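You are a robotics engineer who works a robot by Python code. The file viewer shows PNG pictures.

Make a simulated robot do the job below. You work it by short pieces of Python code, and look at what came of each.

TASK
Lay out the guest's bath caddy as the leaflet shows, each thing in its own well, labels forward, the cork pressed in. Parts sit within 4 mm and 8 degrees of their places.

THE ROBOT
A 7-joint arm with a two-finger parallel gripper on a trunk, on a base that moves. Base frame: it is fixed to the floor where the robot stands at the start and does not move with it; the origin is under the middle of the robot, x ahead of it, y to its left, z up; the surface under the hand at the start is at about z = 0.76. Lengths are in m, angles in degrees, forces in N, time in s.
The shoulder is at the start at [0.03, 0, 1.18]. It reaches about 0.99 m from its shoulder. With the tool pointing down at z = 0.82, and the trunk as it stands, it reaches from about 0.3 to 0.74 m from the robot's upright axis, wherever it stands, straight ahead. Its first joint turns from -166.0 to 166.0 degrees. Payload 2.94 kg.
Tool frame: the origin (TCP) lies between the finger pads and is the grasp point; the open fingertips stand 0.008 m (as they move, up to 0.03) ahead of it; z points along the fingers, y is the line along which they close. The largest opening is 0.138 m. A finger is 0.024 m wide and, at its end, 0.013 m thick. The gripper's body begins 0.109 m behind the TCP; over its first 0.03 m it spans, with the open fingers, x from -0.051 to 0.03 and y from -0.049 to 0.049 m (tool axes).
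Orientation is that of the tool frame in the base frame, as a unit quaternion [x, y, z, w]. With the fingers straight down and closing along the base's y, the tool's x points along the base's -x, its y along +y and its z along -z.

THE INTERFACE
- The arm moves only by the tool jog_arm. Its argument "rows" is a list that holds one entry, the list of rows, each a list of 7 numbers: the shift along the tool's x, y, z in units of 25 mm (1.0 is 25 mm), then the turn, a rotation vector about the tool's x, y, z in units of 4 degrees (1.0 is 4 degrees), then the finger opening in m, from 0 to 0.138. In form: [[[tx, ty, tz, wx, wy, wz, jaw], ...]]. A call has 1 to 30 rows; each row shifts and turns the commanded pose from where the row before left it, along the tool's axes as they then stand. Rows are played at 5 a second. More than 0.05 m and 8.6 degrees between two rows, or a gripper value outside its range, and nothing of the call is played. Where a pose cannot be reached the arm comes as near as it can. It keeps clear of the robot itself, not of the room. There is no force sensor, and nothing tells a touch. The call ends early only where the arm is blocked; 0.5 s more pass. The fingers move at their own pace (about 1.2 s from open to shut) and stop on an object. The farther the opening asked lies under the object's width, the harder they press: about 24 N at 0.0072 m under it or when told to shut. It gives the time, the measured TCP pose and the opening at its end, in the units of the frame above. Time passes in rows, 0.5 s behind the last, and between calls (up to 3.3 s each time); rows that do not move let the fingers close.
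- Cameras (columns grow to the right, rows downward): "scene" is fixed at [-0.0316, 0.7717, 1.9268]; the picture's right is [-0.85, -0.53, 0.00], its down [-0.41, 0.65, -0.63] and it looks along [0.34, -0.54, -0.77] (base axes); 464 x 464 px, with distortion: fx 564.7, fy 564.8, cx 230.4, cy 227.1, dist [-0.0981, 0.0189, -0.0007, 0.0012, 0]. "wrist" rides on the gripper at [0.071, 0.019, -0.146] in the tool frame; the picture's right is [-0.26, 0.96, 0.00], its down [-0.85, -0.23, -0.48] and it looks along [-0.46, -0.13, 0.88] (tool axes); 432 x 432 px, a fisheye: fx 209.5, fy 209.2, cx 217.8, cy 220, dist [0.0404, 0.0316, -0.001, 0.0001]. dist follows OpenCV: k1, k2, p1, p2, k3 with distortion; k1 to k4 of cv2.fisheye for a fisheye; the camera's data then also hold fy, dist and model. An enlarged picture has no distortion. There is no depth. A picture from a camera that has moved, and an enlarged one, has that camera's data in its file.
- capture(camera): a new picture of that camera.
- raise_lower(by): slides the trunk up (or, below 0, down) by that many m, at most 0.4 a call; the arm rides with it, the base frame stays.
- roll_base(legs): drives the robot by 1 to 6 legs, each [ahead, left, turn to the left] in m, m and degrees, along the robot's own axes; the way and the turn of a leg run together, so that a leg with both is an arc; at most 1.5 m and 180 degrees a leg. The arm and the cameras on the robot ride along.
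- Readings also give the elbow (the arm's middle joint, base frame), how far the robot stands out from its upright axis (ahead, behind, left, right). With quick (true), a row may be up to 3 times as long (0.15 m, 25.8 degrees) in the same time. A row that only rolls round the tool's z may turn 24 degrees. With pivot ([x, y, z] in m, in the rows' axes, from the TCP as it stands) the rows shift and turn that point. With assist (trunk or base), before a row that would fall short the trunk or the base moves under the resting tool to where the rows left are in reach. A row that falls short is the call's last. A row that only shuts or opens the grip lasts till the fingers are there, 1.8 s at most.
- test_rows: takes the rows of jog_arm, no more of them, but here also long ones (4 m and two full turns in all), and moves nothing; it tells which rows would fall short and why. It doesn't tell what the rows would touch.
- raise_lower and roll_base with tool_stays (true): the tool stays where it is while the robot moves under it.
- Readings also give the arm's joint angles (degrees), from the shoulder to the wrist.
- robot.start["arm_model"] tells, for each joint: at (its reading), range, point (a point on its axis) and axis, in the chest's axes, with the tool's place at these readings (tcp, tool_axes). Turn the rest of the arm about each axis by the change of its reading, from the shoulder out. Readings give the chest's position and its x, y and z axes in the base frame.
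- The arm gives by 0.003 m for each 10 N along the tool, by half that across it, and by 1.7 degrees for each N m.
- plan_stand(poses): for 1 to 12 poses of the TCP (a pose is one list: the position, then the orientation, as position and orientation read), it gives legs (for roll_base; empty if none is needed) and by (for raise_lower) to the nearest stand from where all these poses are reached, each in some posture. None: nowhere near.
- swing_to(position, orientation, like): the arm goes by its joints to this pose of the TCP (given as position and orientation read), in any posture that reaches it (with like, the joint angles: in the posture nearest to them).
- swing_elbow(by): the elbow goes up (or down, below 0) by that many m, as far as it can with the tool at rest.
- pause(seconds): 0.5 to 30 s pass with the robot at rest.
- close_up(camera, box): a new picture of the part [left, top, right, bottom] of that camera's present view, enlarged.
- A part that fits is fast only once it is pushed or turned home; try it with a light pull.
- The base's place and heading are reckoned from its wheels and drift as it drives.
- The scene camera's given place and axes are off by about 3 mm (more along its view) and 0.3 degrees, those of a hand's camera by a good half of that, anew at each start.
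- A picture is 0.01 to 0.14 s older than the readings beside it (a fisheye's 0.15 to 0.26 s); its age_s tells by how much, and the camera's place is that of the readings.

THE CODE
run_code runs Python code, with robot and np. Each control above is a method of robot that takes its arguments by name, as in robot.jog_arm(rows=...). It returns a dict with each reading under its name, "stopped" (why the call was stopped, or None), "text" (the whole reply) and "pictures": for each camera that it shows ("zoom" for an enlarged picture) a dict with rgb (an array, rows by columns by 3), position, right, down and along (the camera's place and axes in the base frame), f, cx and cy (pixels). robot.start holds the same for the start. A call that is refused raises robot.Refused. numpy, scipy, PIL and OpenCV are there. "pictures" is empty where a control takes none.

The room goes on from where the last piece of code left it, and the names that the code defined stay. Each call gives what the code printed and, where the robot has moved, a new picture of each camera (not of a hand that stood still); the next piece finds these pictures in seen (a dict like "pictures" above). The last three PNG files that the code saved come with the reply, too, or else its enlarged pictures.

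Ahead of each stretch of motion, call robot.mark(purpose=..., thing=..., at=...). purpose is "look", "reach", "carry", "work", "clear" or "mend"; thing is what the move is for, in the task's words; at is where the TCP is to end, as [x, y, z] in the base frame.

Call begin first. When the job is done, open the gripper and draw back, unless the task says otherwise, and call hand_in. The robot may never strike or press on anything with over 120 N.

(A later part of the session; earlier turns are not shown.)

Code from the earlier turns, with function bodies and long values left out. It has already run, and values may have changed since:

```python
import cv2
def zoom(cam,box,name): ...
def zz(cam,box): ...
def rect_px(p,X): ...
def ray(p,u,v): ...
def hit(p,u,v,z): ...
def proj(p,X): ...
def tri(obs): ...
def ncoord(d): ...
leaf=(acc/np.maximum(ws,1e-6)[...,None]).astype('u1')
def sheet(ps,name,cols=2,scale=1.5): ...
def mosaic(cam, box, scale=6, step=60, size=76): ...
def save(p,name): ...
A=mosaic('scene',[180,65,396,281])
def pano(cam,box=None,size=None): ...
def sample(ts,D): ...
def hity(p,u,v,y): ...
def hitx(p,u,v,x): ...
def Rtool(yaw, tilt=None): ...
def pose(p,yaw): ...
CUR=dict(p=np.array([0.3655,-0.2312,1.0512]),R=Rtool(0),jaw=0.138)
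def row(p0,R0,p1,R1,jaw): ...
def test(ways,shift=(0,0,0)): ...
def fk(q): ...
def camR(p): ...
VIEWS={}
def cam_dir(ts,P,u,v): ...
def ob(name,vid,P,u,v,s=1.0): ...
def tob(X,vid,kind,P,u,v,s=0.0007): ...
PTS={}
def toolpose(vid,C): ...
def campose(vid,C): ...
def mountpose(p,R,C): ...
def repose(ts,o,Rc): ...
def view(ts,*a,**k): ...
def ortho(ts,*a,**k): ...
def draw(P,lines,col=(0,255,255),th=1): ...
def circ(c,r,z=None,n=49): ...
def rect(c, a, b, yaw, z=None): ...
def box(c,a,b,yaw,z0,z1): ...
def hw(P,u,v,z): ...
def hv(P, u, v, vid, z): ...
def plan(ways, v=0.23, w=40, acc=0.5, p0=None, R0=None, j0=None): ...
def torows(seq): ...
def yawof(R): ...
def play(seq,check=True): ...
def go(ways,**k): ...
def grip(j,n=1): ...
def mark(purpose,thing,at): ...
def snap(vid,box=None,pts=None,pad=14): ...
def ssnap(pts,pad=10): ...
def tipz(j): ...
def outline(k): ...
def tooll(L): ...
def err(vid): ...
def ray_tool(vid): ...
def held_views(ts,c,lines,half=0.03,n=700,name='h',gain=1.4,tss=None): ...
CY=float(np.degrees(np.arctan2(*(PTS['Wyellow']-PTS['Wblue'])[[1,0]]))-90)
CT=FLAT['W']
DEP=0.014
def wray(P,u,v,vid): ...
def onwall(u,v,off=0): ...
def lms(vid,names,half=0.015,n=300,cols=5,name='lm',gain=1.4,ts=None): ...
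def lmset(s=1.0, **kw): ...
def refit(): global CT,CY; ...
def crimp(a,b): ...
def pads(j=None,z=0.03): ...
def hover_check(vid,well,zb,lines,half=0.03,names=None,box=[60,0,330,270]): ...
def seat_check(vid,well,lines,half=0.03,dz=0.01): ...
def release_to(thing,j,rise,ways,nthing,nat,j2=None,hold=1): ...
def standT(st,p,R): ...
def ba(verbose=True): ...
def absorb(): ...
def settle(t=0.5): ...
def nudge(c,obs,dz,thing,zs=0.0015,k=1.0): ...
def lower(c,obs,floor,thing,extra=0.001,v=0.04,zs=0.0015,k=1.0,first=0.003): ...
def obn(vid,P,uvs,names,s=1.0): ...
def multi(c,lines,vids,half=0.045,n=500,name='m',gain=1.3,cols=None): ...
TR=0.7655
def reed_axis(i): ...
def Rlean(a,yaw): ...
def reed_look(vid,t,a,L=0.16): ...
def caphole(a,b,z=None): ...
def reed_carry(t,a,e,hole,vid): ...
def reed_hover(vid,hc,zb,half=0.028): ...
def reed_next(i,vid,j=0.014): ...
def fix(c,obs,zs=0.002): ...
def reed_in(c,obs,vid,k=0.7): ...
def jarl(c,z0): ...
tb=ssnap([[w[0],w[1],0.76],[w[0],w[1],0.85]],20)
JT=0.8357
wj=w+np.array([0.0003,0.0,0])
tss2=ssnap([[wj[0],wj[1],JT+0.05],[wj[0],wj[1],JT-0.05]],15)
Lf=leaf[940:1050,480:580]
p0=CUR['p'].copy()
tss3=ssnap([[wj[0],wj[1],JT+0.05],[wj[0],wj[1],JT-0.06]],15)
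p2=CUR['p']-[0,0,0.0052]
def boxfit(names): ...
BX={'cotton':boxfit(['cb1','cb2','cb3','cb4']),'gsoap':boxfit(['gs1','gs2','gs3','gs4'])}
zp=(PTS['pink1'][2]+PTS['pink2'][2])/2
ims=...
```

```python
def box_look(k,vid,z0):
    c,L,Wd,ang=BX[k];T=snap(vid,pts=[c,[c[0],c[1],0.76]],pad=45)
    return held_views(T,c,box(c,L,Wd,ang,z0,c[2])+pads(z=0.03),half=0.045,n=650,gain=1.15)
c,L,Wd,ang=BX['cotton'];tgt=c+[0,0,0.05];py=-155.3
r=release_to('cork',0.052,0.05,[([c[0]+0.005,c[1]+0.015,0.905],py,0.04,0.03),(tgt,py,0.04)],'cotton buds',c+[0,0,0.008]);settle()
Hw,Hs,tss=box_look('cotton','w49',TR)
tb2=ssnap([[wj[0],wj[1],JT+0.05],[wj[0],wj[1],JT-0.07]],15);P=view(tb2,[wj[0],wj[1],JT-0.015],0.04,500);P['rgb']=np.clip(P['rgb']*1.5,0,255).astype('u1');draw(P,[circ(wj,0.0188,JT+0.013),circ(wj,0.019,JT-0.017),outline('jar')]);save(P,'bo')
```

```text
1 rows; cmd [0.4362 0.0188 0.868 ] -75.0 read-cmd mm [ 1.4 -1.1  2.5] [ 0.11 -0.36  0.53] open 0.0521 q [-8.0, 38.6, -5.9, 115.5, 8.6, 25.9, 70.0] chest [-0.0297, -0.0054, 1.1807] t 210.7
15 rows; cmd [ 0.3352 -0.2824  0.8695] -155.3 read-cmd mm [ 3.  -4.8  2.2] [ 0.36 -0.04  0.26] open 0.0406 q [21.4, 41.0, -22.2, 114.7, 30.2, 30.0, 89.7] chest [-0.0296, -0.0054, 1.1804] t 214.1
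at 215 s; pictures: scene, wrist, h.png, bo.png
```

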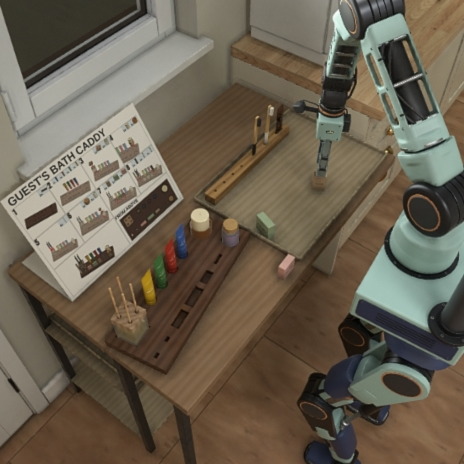

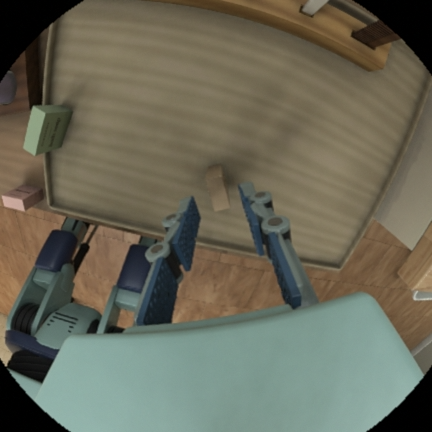

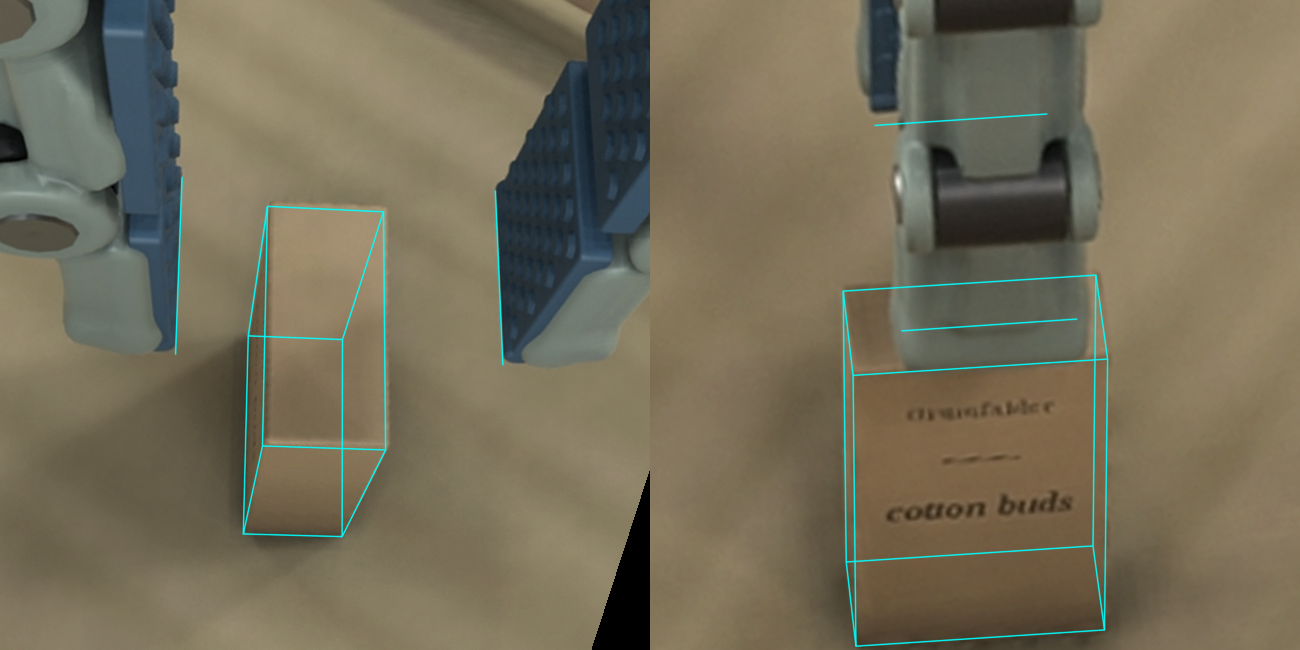

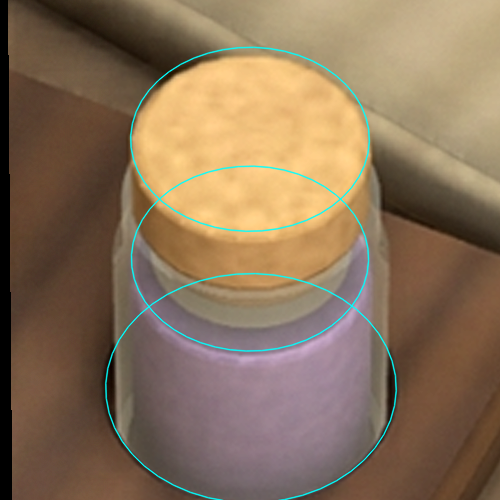

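```python
def box_carry(k,thing,e,z0,depth,lift,vid,mid=[],half=0.04):
    c,L,Wd,ang=BX[k];g=np.array([c[0]+e[0],c[1]+e[1],c[2]+0.03-depth])
    mark('reach',thing,g)
    go([(g,None,Wd+0.018,0,0.07)]);settle()
    r=play(grip(Wd-0.007));assert Wd-0.004<r['opening']<Wd+0.003
    w=PTS['W'+k];HB=g[2]-z0;h=np.array([w[0],w[1],CT+HB+0.009])
    mark('carry',thing,h-[0,0,0.023])
    go([([g[0],g[1],lift+HB],None,None,0.035)]+mid+[([h[0],h[1],lift+HB-0.01],CY-90,None,0.03),(h,None,None,0,0.09)]);settle(1.0)
    zb=CT+0.009
    return (np.array([w[0],w[1],zb]),)+hover_check(vid,k,zb,box(w,Wd,L,CY,zb,zb+c[2]-z0),half=half,box=[110,0,330,290])
c,Oc,Hw,Hs,tss=box_carry('cotton','cotton buds',np.zeros(3),TR,0.022,0.872,'w50')
```

```text
4 rows; cmd [ 0.3352 -0.2824  0.8275] -155.3 read-cmd mm [ 3.9 -4.  -2.8] [ 0.25 -0.06  0.37] open 0.0346 q [24.3, 46.8, -18.4, 113.3, 33.3, 25.2, 87.1] chest [-0.0297, -0.0054, 1.1804] t 215.9
1 rows; cmd [ 0.3352 -0.2824  0.8275] -155.3 read-cmd mm [ 3.8 -4.  -2.6] [ 0.27 -0.17  0.37] open 0.0167 q [24.3, 46.8, -18.4, 113.3, 33.3, 25.1, 87.0] chest [-0.0297, -0.0054, 1.1803] t 217.5
18 rows; cmd [0.4245 0.1459 0.8563] -84.25 read-cmd mm [-0.5 -4.5  0.1] [ 0.25 -0.07  0.09] open 0.0167 q [-25.0, 41.8, -7.3, 112.5, 11.4, 26.3, 93.4] chest [-0.0298, -0.0054, 1.1806] t 221.6
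at 223 s; pictures: scene, wrist, Oc.png, h.png
```

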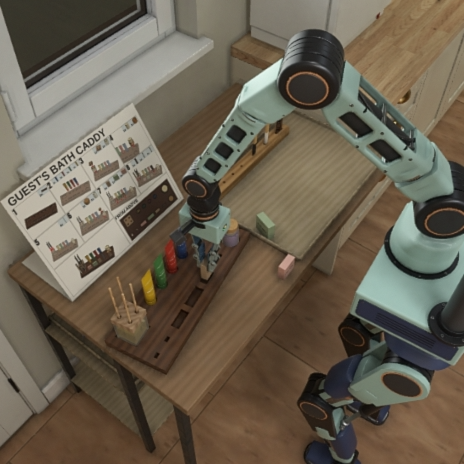

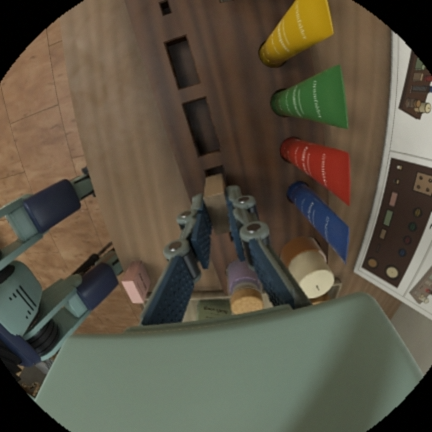

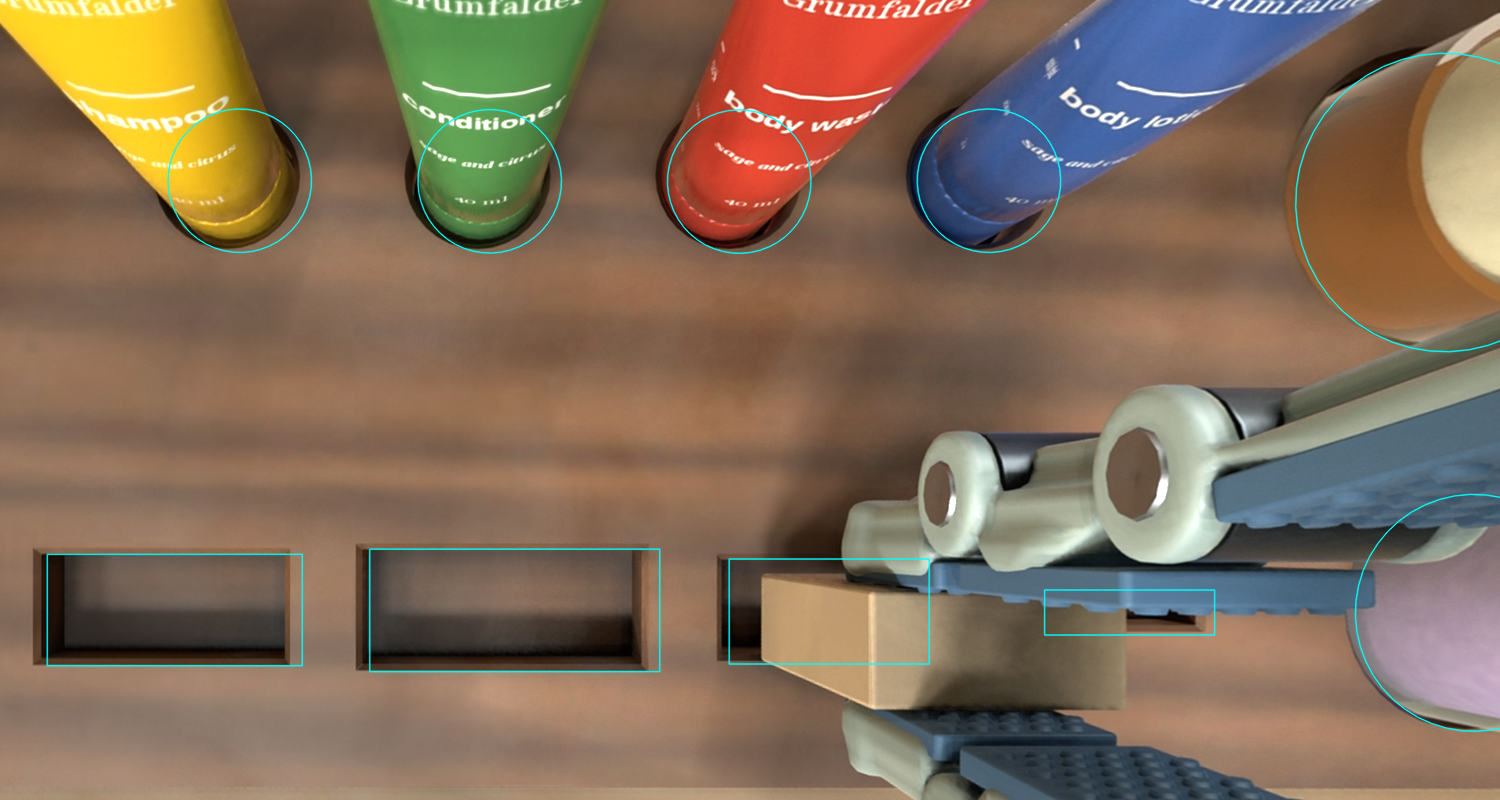

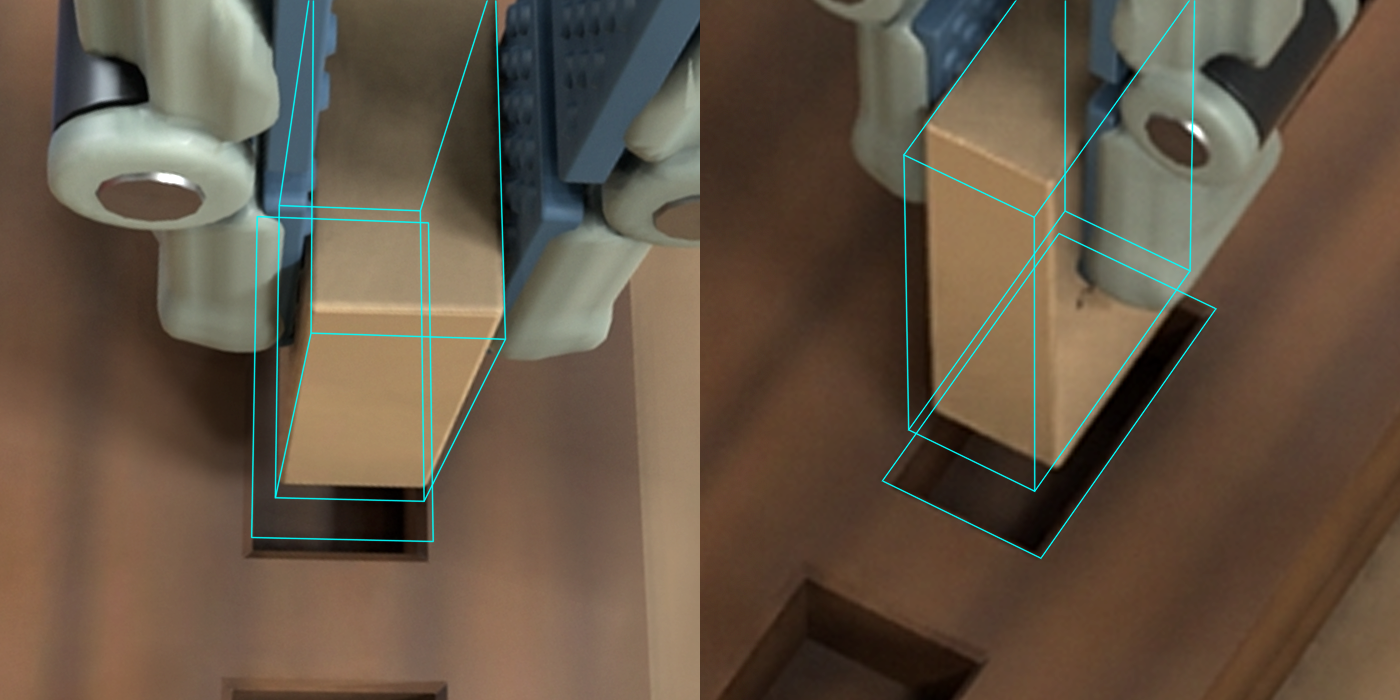

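```python
for k,v in dict(pink=(161,607),gsoap=(502,607)).items(): ob('W'+k,'w50',Oc,*v,s=0.8)
VIEWS['w50']['loose']=2
def box_recheck(k,vid,zb,z0,half=0.035):
    c,L,Wd,ang=BX[k];w=PTS['W'+k];T=snap(vid,pts=[[w[0],w[1],CT],CUR['p']],pad=32)
    return (np.array([w[0],w[1],zb]),)+held_views(T,[w[0],w[1],zb],[rect(w,Wd,L,CY,zb),rect(w,Wd,L,CY,zb+c[2]-z0),outline(k)],half=half,n=620,gain=1.3)
zb=nudge(c,[(Hw,9,-33),(Hs,23,-22)],0.006,'cotton buds',k=0.8)
c,Hw,Hs,tss=box_recheck('cotton','w51',zb,TR);print(zb-CT)
```

```text
offset mm [-0.54 -3.9   0.38]
2 rows; cmd [0.4249 0.149  0.8503] -84.25 read-cmd mm [ 1.3 -1.8 -0.9] [0.16 0.01 0.09] open 0.0167 q [-25.6, 42.9, -7.2, 111.7, 11.6, 26.1, 93.9] chest [-0.0296, -0.0054, 1.1806] t 223.3
0.0033785097074073844
at 224 s; pictures: scene, wrist, h.png
```

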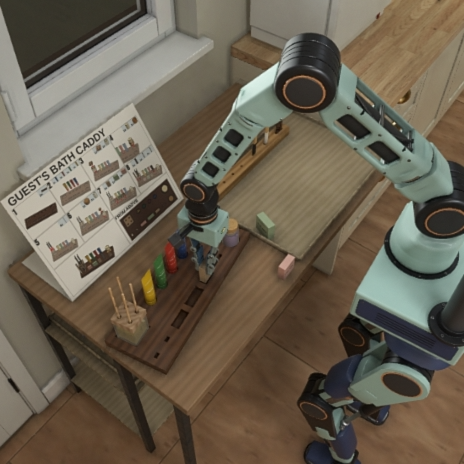

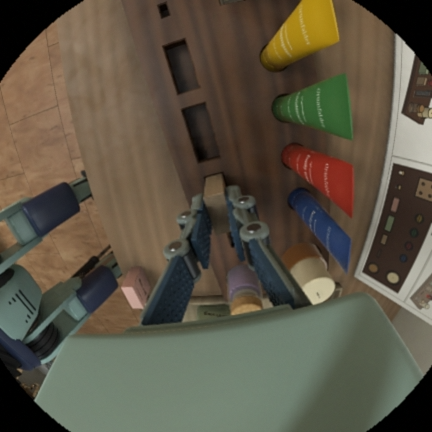

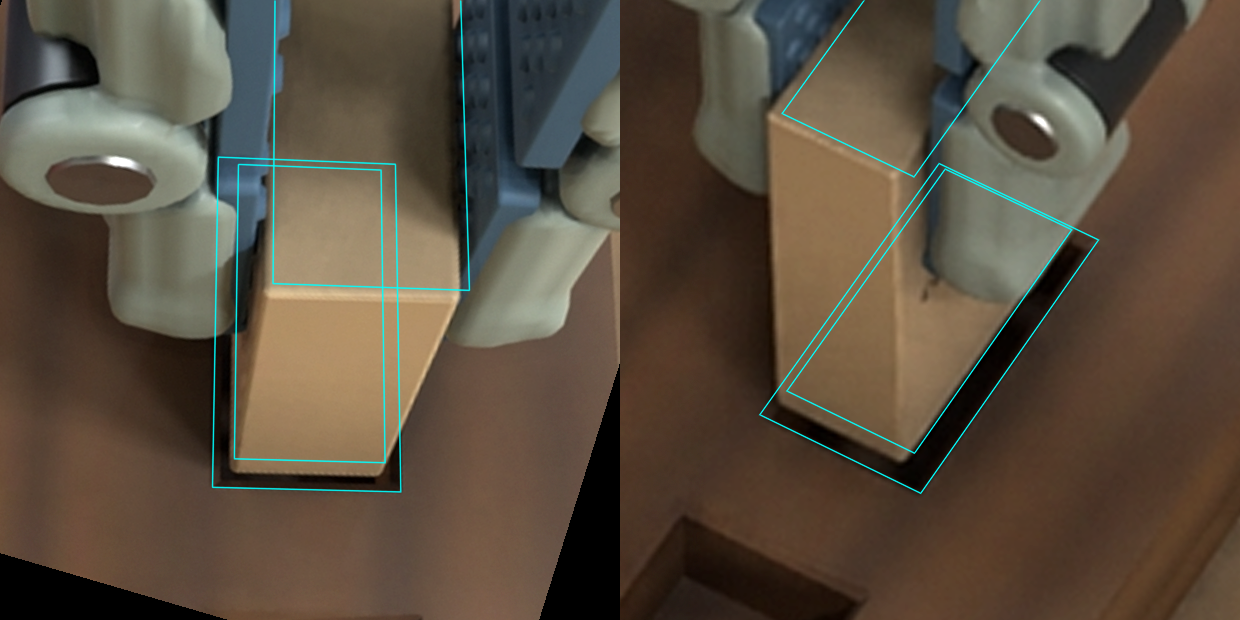

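```python
r=lower(c,[(Hw,-3,11),(Hs,-9,8)],CT-DEP,'cotton buds',k=0.6,extra=0.0,first=0.0015)
_=box_recheck('cotton','w52',CT-DEP,TR,half=0.045)
```

```text
offset mm [ 0.21  1.38 -0.09]
3 rows; cmd [0.4248 0.1482 0.833 ] -84.25 read-cmd mm [ 0.6 -3.7  1.3] [0.16 0.01 0.09] open 0.0167 q [-25.0, 45.1, -6.7, 111.2, 12.0, 24.3, 93.3] chest [-0.0295, -0.0054, 1.1806] t 224.6
at 225 s; pictures: scene, wrist, h.png
```

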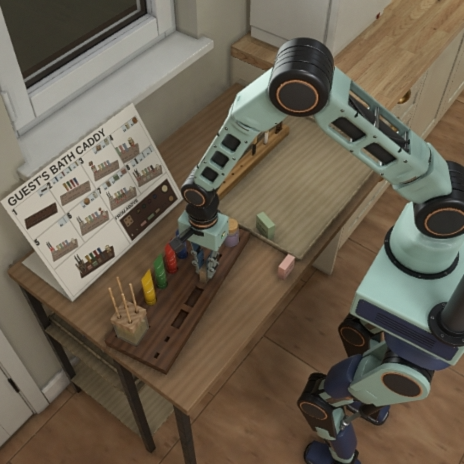

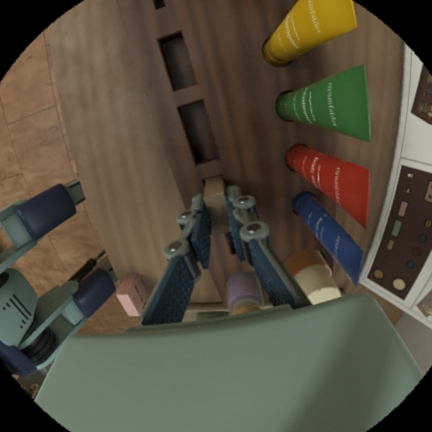

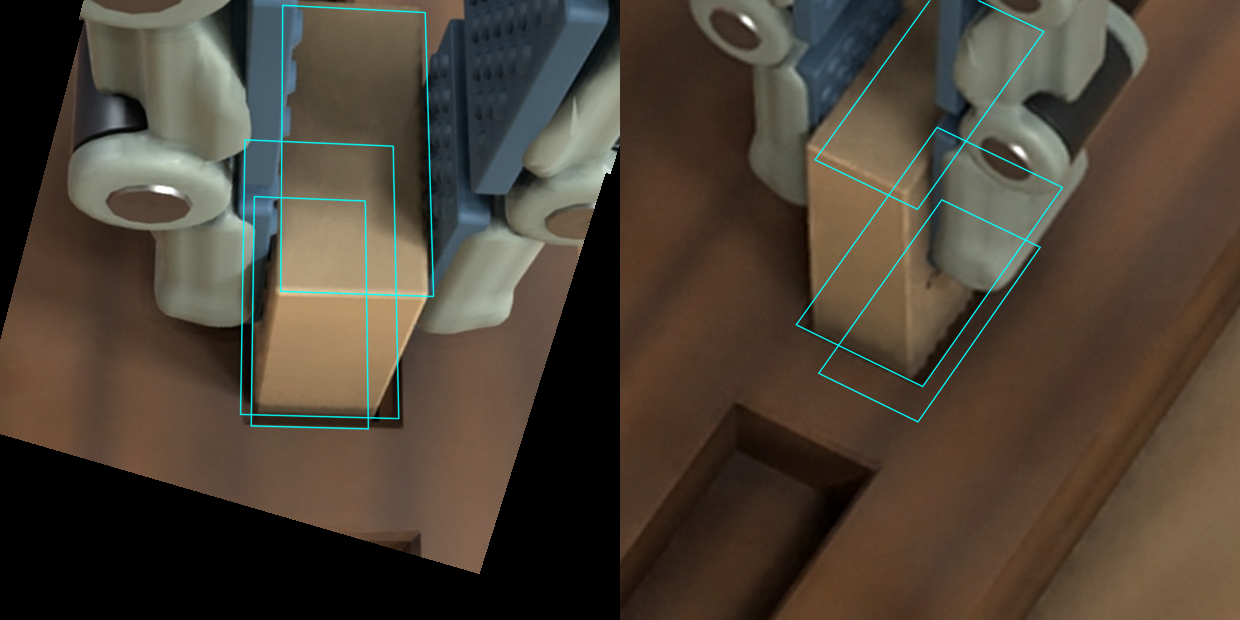

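```python
mark('carry','cotton buds',CUR['p']-[0,0,0.002]);play([(CUR['p']-[0,0,0.002],CUR['R'],CUR['jaw'])])
c,L,Wd,ang=BX['gsoap'];tgt=c+[0,0,0.05];py=ang-180
r=release_to('cotton buds',0.032,0.075,[([c[0]+0.003,c[1]+0.01,0.905],py,0.042,0.03),(tgt,py,0.042)],'bath soap',c+[0,0,0.008]);settle()
Hw,Hs,tss=box_look('gsoap','w53',TR)
def box_after(k,z0):
    c,L,Wd,ang=BX[k];w=PTS['W'+k];ts=ssnap([[w[0],w[1],0.76],[w[0],w[1],0.84]],20);P=view(ts,[w[0],w[1],0.8],0.04,550);P['rgb']=np.clip(P['rgb']*1.3,0,255).astype('u1');draw(P,[rect(w,Wd,L,CY,CT-DEP+c[2]-z0),outline(k)]);save(P,'bo')
box_after('cotton',TR)
```

```text
1 rows; cmd [0.4248 0.1482 0.831 ] -84.25 read-cmd mm [ 1.9 -3.3  2.8] [ 0.09 -0.08  0.09] open 0.0167 q [-25.2, 45.2, -6.8, 111.3, 12.0, 24.1, 93.5] chest [-0.0299, -0.0056, 1.1807] t 225.6
1 rows; cmd [0.4248 0.1482 0.831 ] -84.25 read-cmd mm [ 0.3 -2.9  1.6] [ 0.09 -0.08  0.09] open 0.032 q [-25.2, 45.3, -6.8, 111.3, 12.0, 24.0, 93.5] chest [-0.0297, -0.0054, 1.1806] t 226.3
13 rows; cmd [ 0.3815 -0.0644  0.8659] -24.79 read-cmd mm [ 2.9 -3.3  2.9] [ 0.31 -0.19  0.42] open 0.042 q [14.7, 35.0, 6.0, 124.6, -8.6, 20.7, 22.6] chest [-0.0298, -0.0054, 1.1809] t 229.2
at 230 s; pictures: scene, wrist, h.png, bo.png
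```

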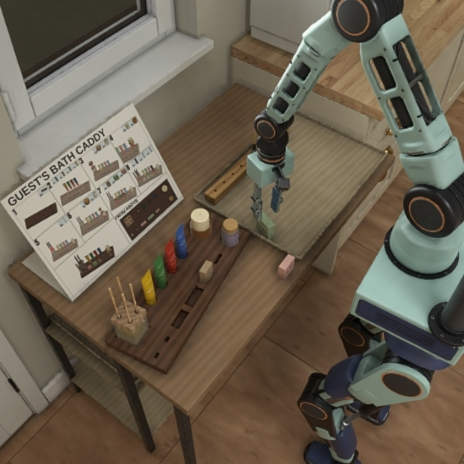

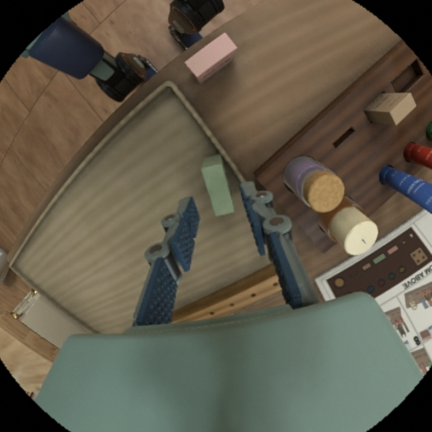

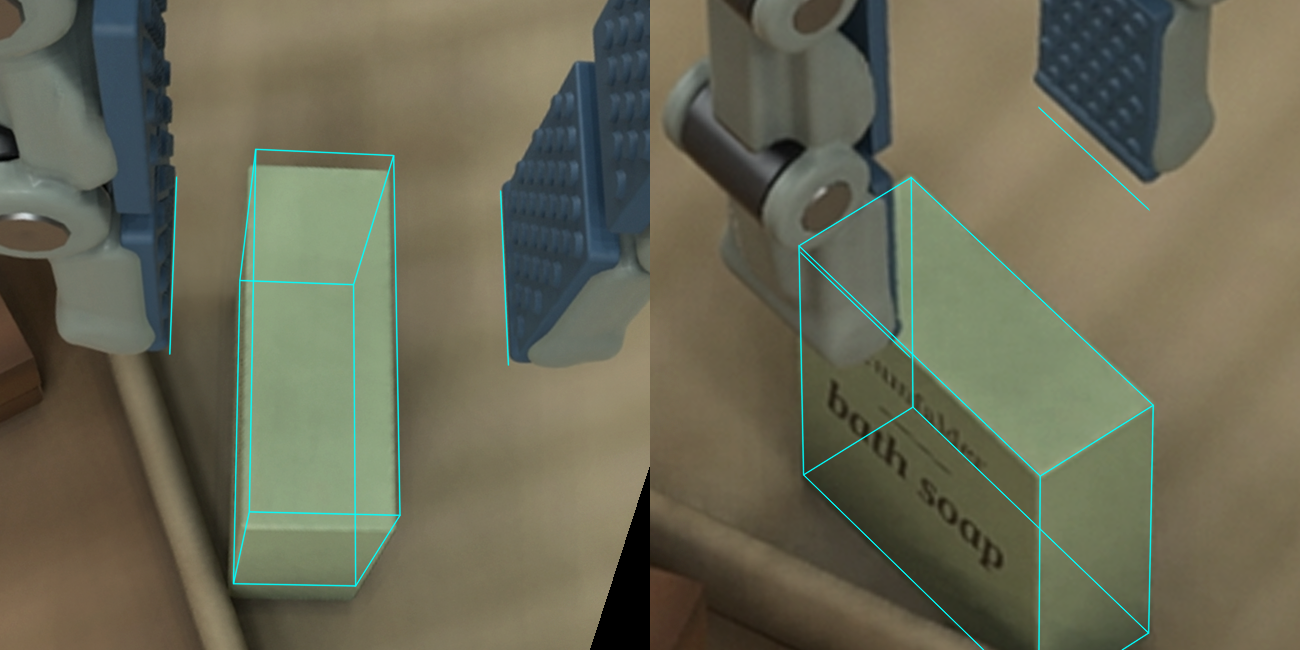

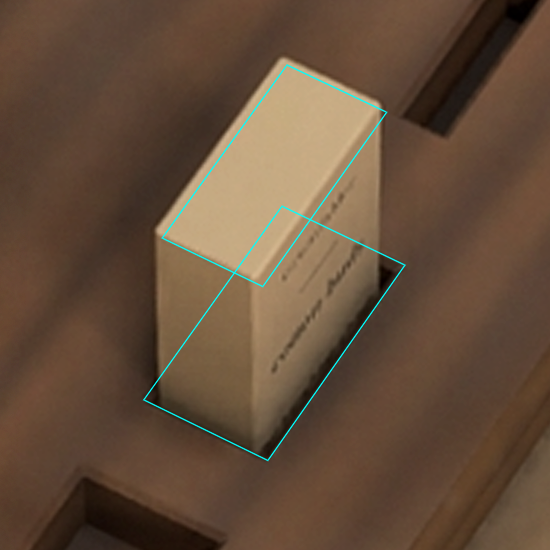

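```python
e=fix(BX['gsoap'][0],[(Hw,-5,8)],zs=0.0002)
c,Oc,Hw,Hs,tss=box_carry('gsoap','bath soap',e*0.5,TR,0.023,0.87,'w54',half=0.045)
```

```text
offset mm [-0.8   1.14 -0.  ]
4 rows; cmd [ 0.3811 -0.0638  0.8229] -24.79 read-cmd mm [ 0.7 -2.5  2.4] [ 0.22 -0.05  0.31] open 0.0378 q [12.9, 41.8, 4.0, 123.7, -9.2, 14.7, 23.6] chest [-0.0296, -0.0054, 1.1809] t 230.9
1 rows; cmd [ 0.3811 -0.0638  0.8229] -24.79 read-cmd mm [ 1.1 -2.1  0.3] [ 0.2  -0.16  0.31] open 0.0213 q [12.7, 41.8, 4.0, 123.6, -9.2, 14.7, 23.6] chest [-0.0297, -0.0054, 1.1809] t 232.4
15 rows; cmd [0.4184 0.2085 0.8517] -84.25 read-cmd mm [-0.1 -0.8 -0.2] [ 0.18 -0.32  0.41] open 0.0213 q [-31.7, 43.9, -5.9, 108.3, 8.6, 27.9, 103.7] chest [-0.0297, -0.0054, 1.1806] t 235.9
at 237 s; pictures: scene, wrist, Oc.png, h.png
```

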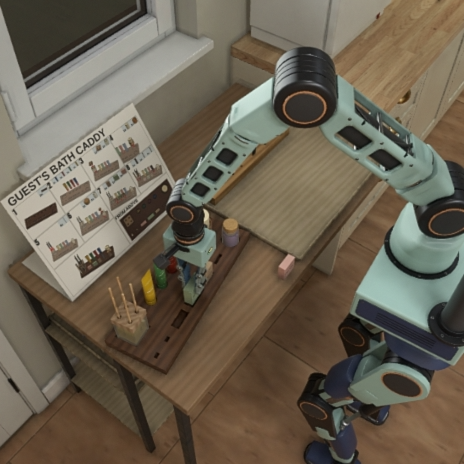

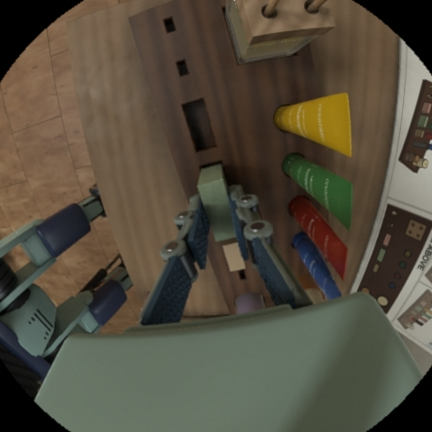

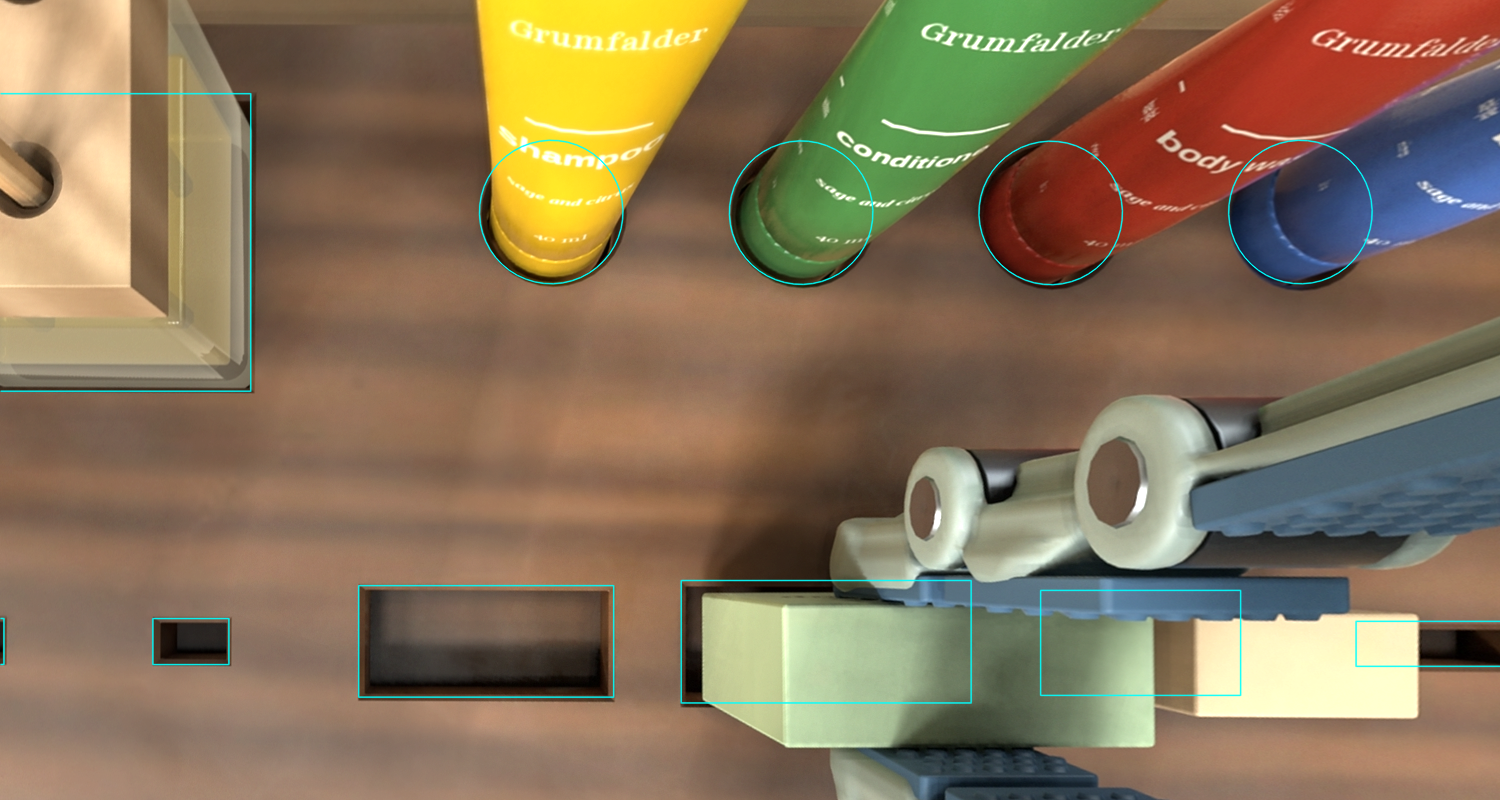

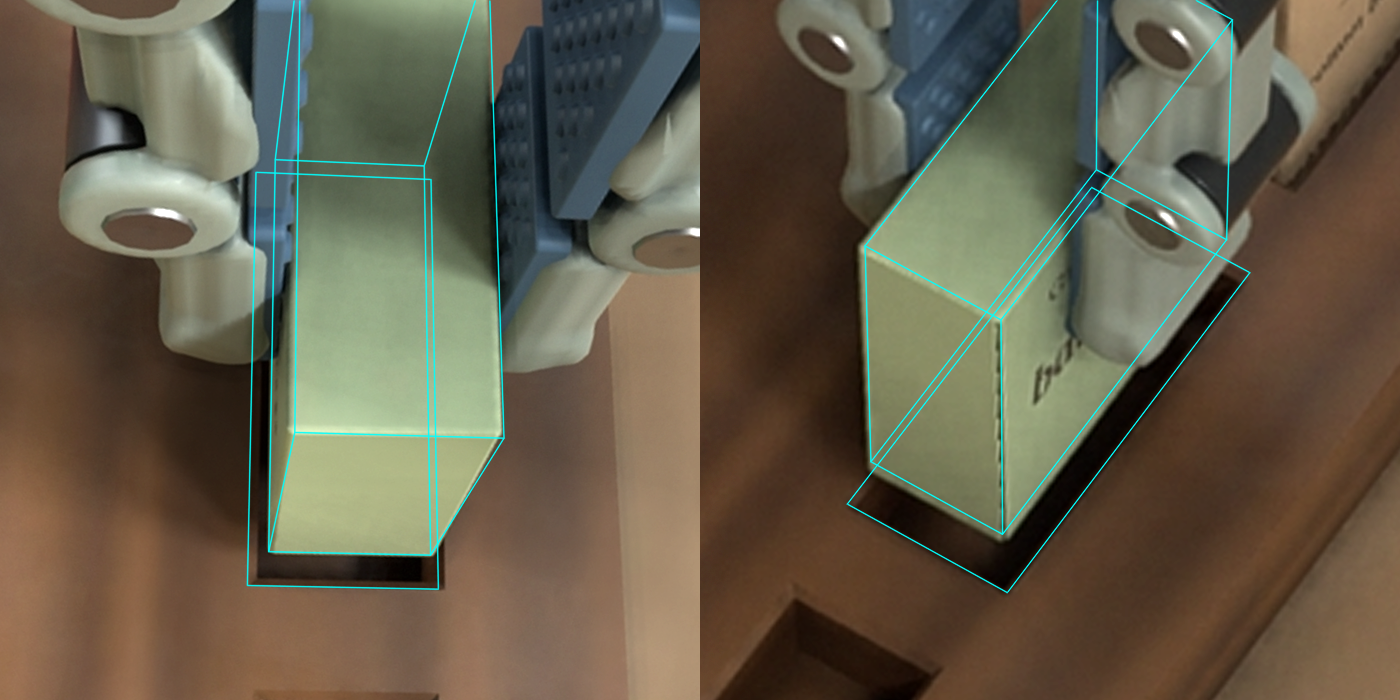

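```python
for k,v in dict(pink=(487,644),black=(192,643)).items(): ob('W'+k,'w54',Oc,*v,s=0.8)
VIEWS['w54']['loose']=2
r=lower(c,[(Hw,-4,1),(Hs,-2,4)],CT-DEP,'bath soap',k=0.6,extra=0.001)
_=box_recheck('gsoap','w55',CT-DEP,TR,half=0.05)
c,L,Wd,ang=BX['pink'];c=c+np.array([-0.0002,-0.0005,0]);BX['pink']=(c,0.0468,0.0186,87.2)
print(test([(c+[0.03,0.05,0.11],Rtool(-92)),(c+[0,0,0.05],Rtool(-92.8)),(c+[0,0,0.008],Rtool(-92.8)),(c+[0.0,0,0.08],Rtool(-92.8))])['text'])
```

```text
offset mm [ 0.37 -0.08 -1.13]
4 rows; cmd [0.4182 0.2085 0.8288] -84.25 read-cmd mm [ 0.2 -2.6  3.8] [ 0.02 -0.49  0.41] open 0.0213 q [-31.5, 46.7, -5.5, 107.9, 9.1, 25.5, 103.3] chest [-0.0307, -0.0053, 1.1804] t 237.9
every row is in reach
at 238 s; pictures: scene, wrist, h.png
```

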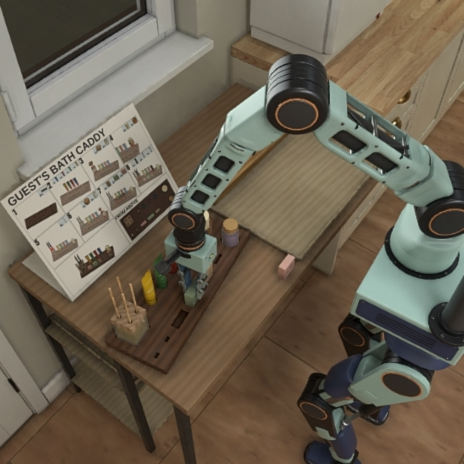

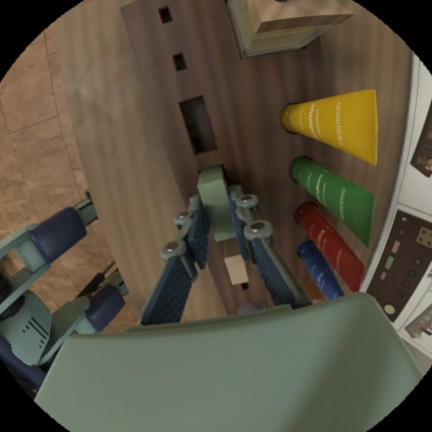

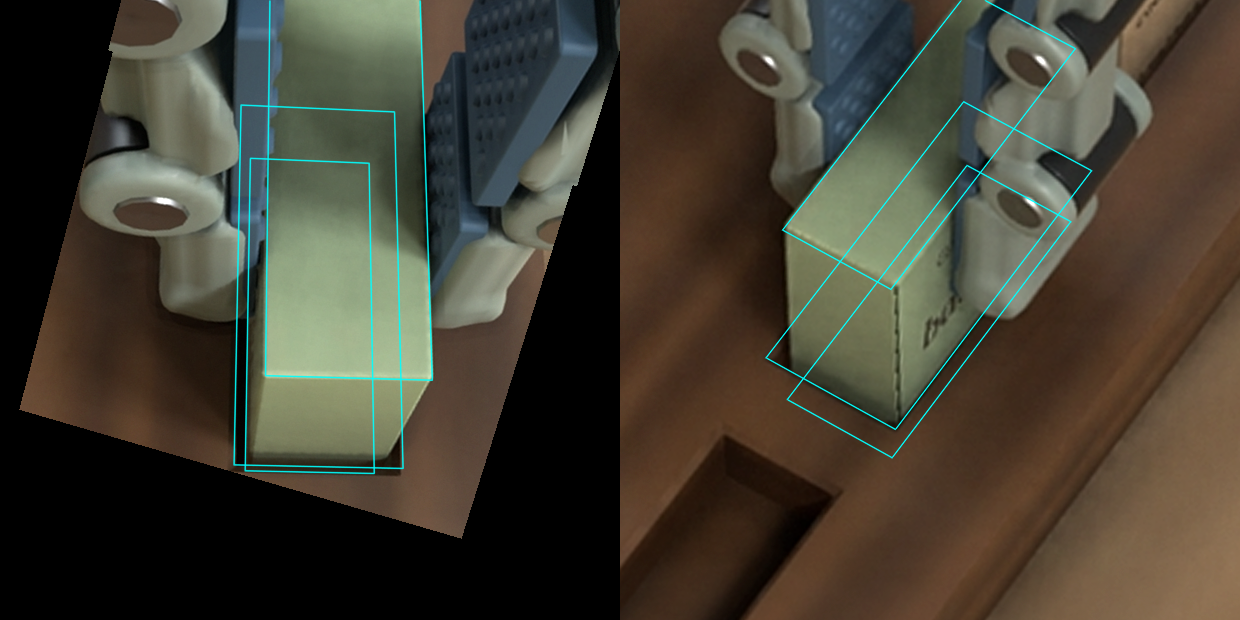

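```python
c,L,Wd,ang=BX['pink'];tgt=c+[0,0,0.05];py=ang-180
r=release_to('bath soap',0.036,0.065,[([c[0]+0.012,c[1]+0.015,0.888],py,0.04,0.03),(tgt,py,0.04)],'face soap',c+[0,0,0.01]);settle()
Hw,Hs,tss=box_look('pink','w56',0.759)
box_after('gsoap',TR)
```

```text
1 rows; cmd [0.4182 0.2085 0.8288] -84.25 read-cmd mm [-0.2 -2.9 -0.6] [-0.32 -0.02  0.41] open 0.036 q [-31.6, 47.2, -5.6, 107.5, 9.1, 25.9, 103.4] chest [-0.0307, -0.0064, 1.1811] t 239.0
9 rows; cmd [0.2761 0.0152 0.8542] -92.8 read-cmd mm [ 1.4 -2.1  0.8] [-0.09 -0.24  0.53] open 0.04 q [-5.7, 30.8, -1.9, 144.3, 10.5, 4.9, 85.9] chest [-0.0303, -0.0063, 1.181] t 241.1
at 242 s; pictures: scene, wrist, h.png, bo.png
```

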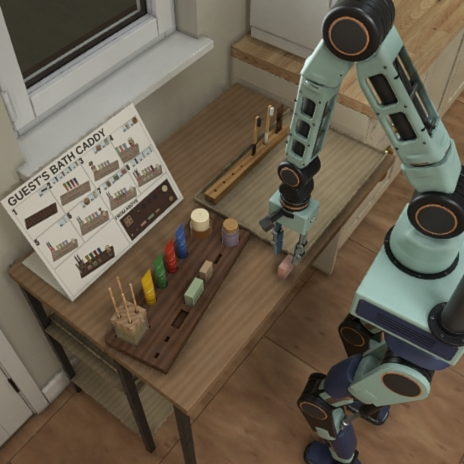

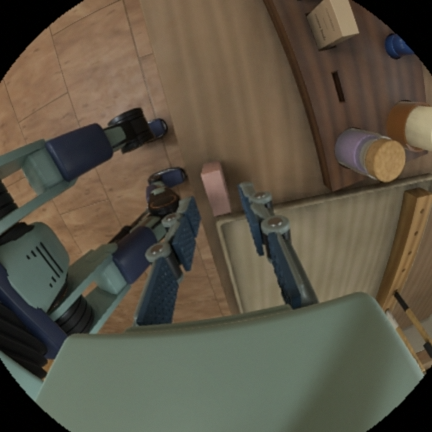

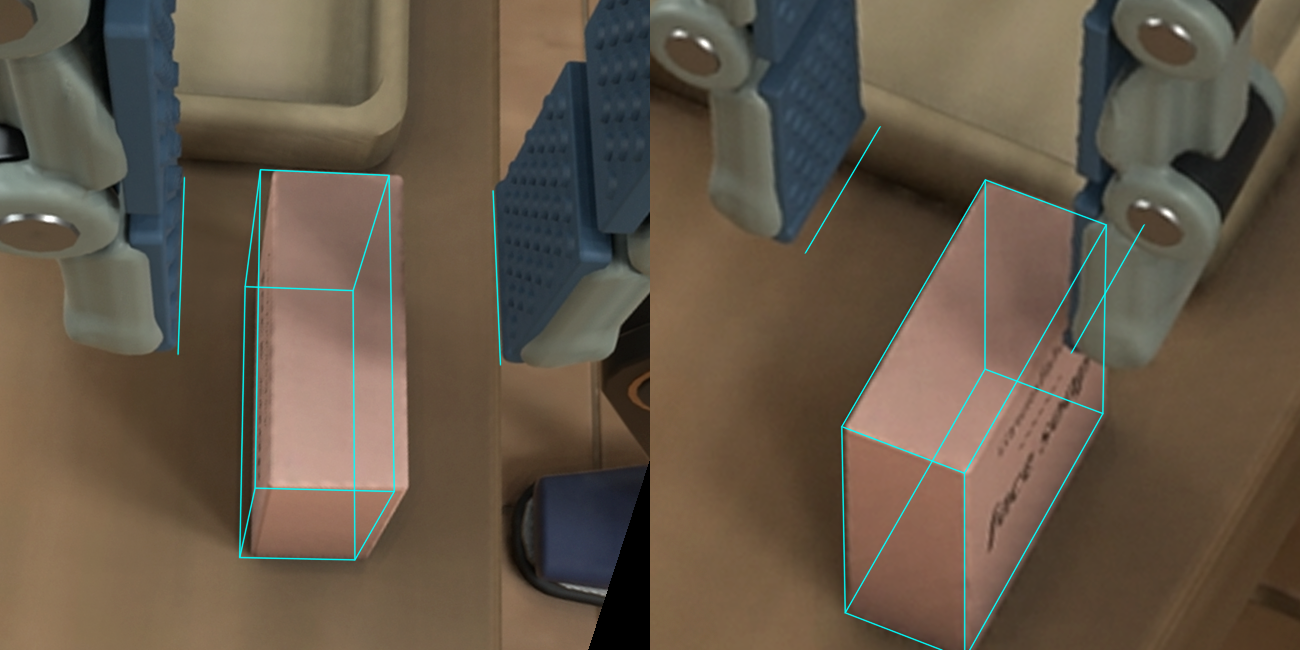

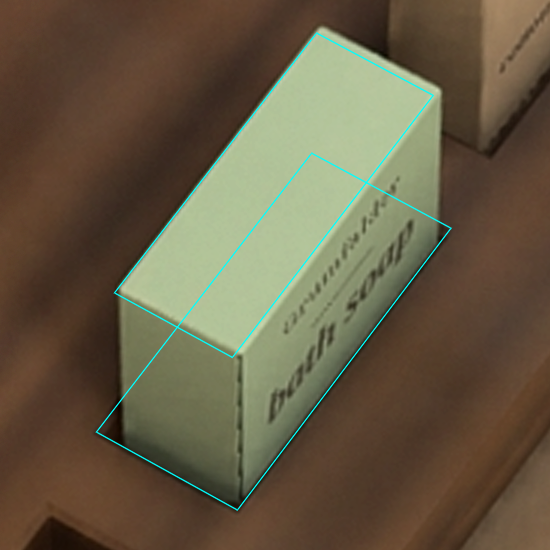

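```python
e=fix(BX['pink'][0],[(Hw,13,0)],zs=0.0002)
c,Oc,Hw,Hs,tss=box_carry('pink','face soap',e*0.7,0.759,0.020,0.84,'w57',half=0.045)
```

```text
offset mm [-1.81  0.02 -0.  ]
4 rows; cmd [0.2749 0.0152 0.8142] -92.8 read-cmd mm [ 1.9 -1.4 -1.5] [-0.24 -0.08  0.37] open 0.0359 q [-3.8, 39.4, 0.4, 142.7, 11.1, -2.3, 85.3] chest [-0.0303, -0.0063, 1.181] t 242.7
1 rows; cmd [0.2749 0.0152 0.8142] -92.8 read-cmd mm [ 1.6 -1.3 -1.1] [-0.24 -0.08  0.53] open 0.0193 q [-3.7, 39.3, 0.4, 142.8, 11.1, -2.3, 85.3] chest [-0.0305, -0.0063, 1.181] t 244.3
12 rows; cmd [0.4117 0.2762 0.8494] -84.25 read-cmd mm [-1.  -1.6  0.7] [0.   0.   0.41] open 0.0193 q [-39.8, 47.0, -7.1, 102.0, 10.0, 31.7, 110.3] chest [-0.0305, -0.0063, 1.1813] t 247.1
at 248 s; pictures: scene, wrist, Oc.png, h.png
```

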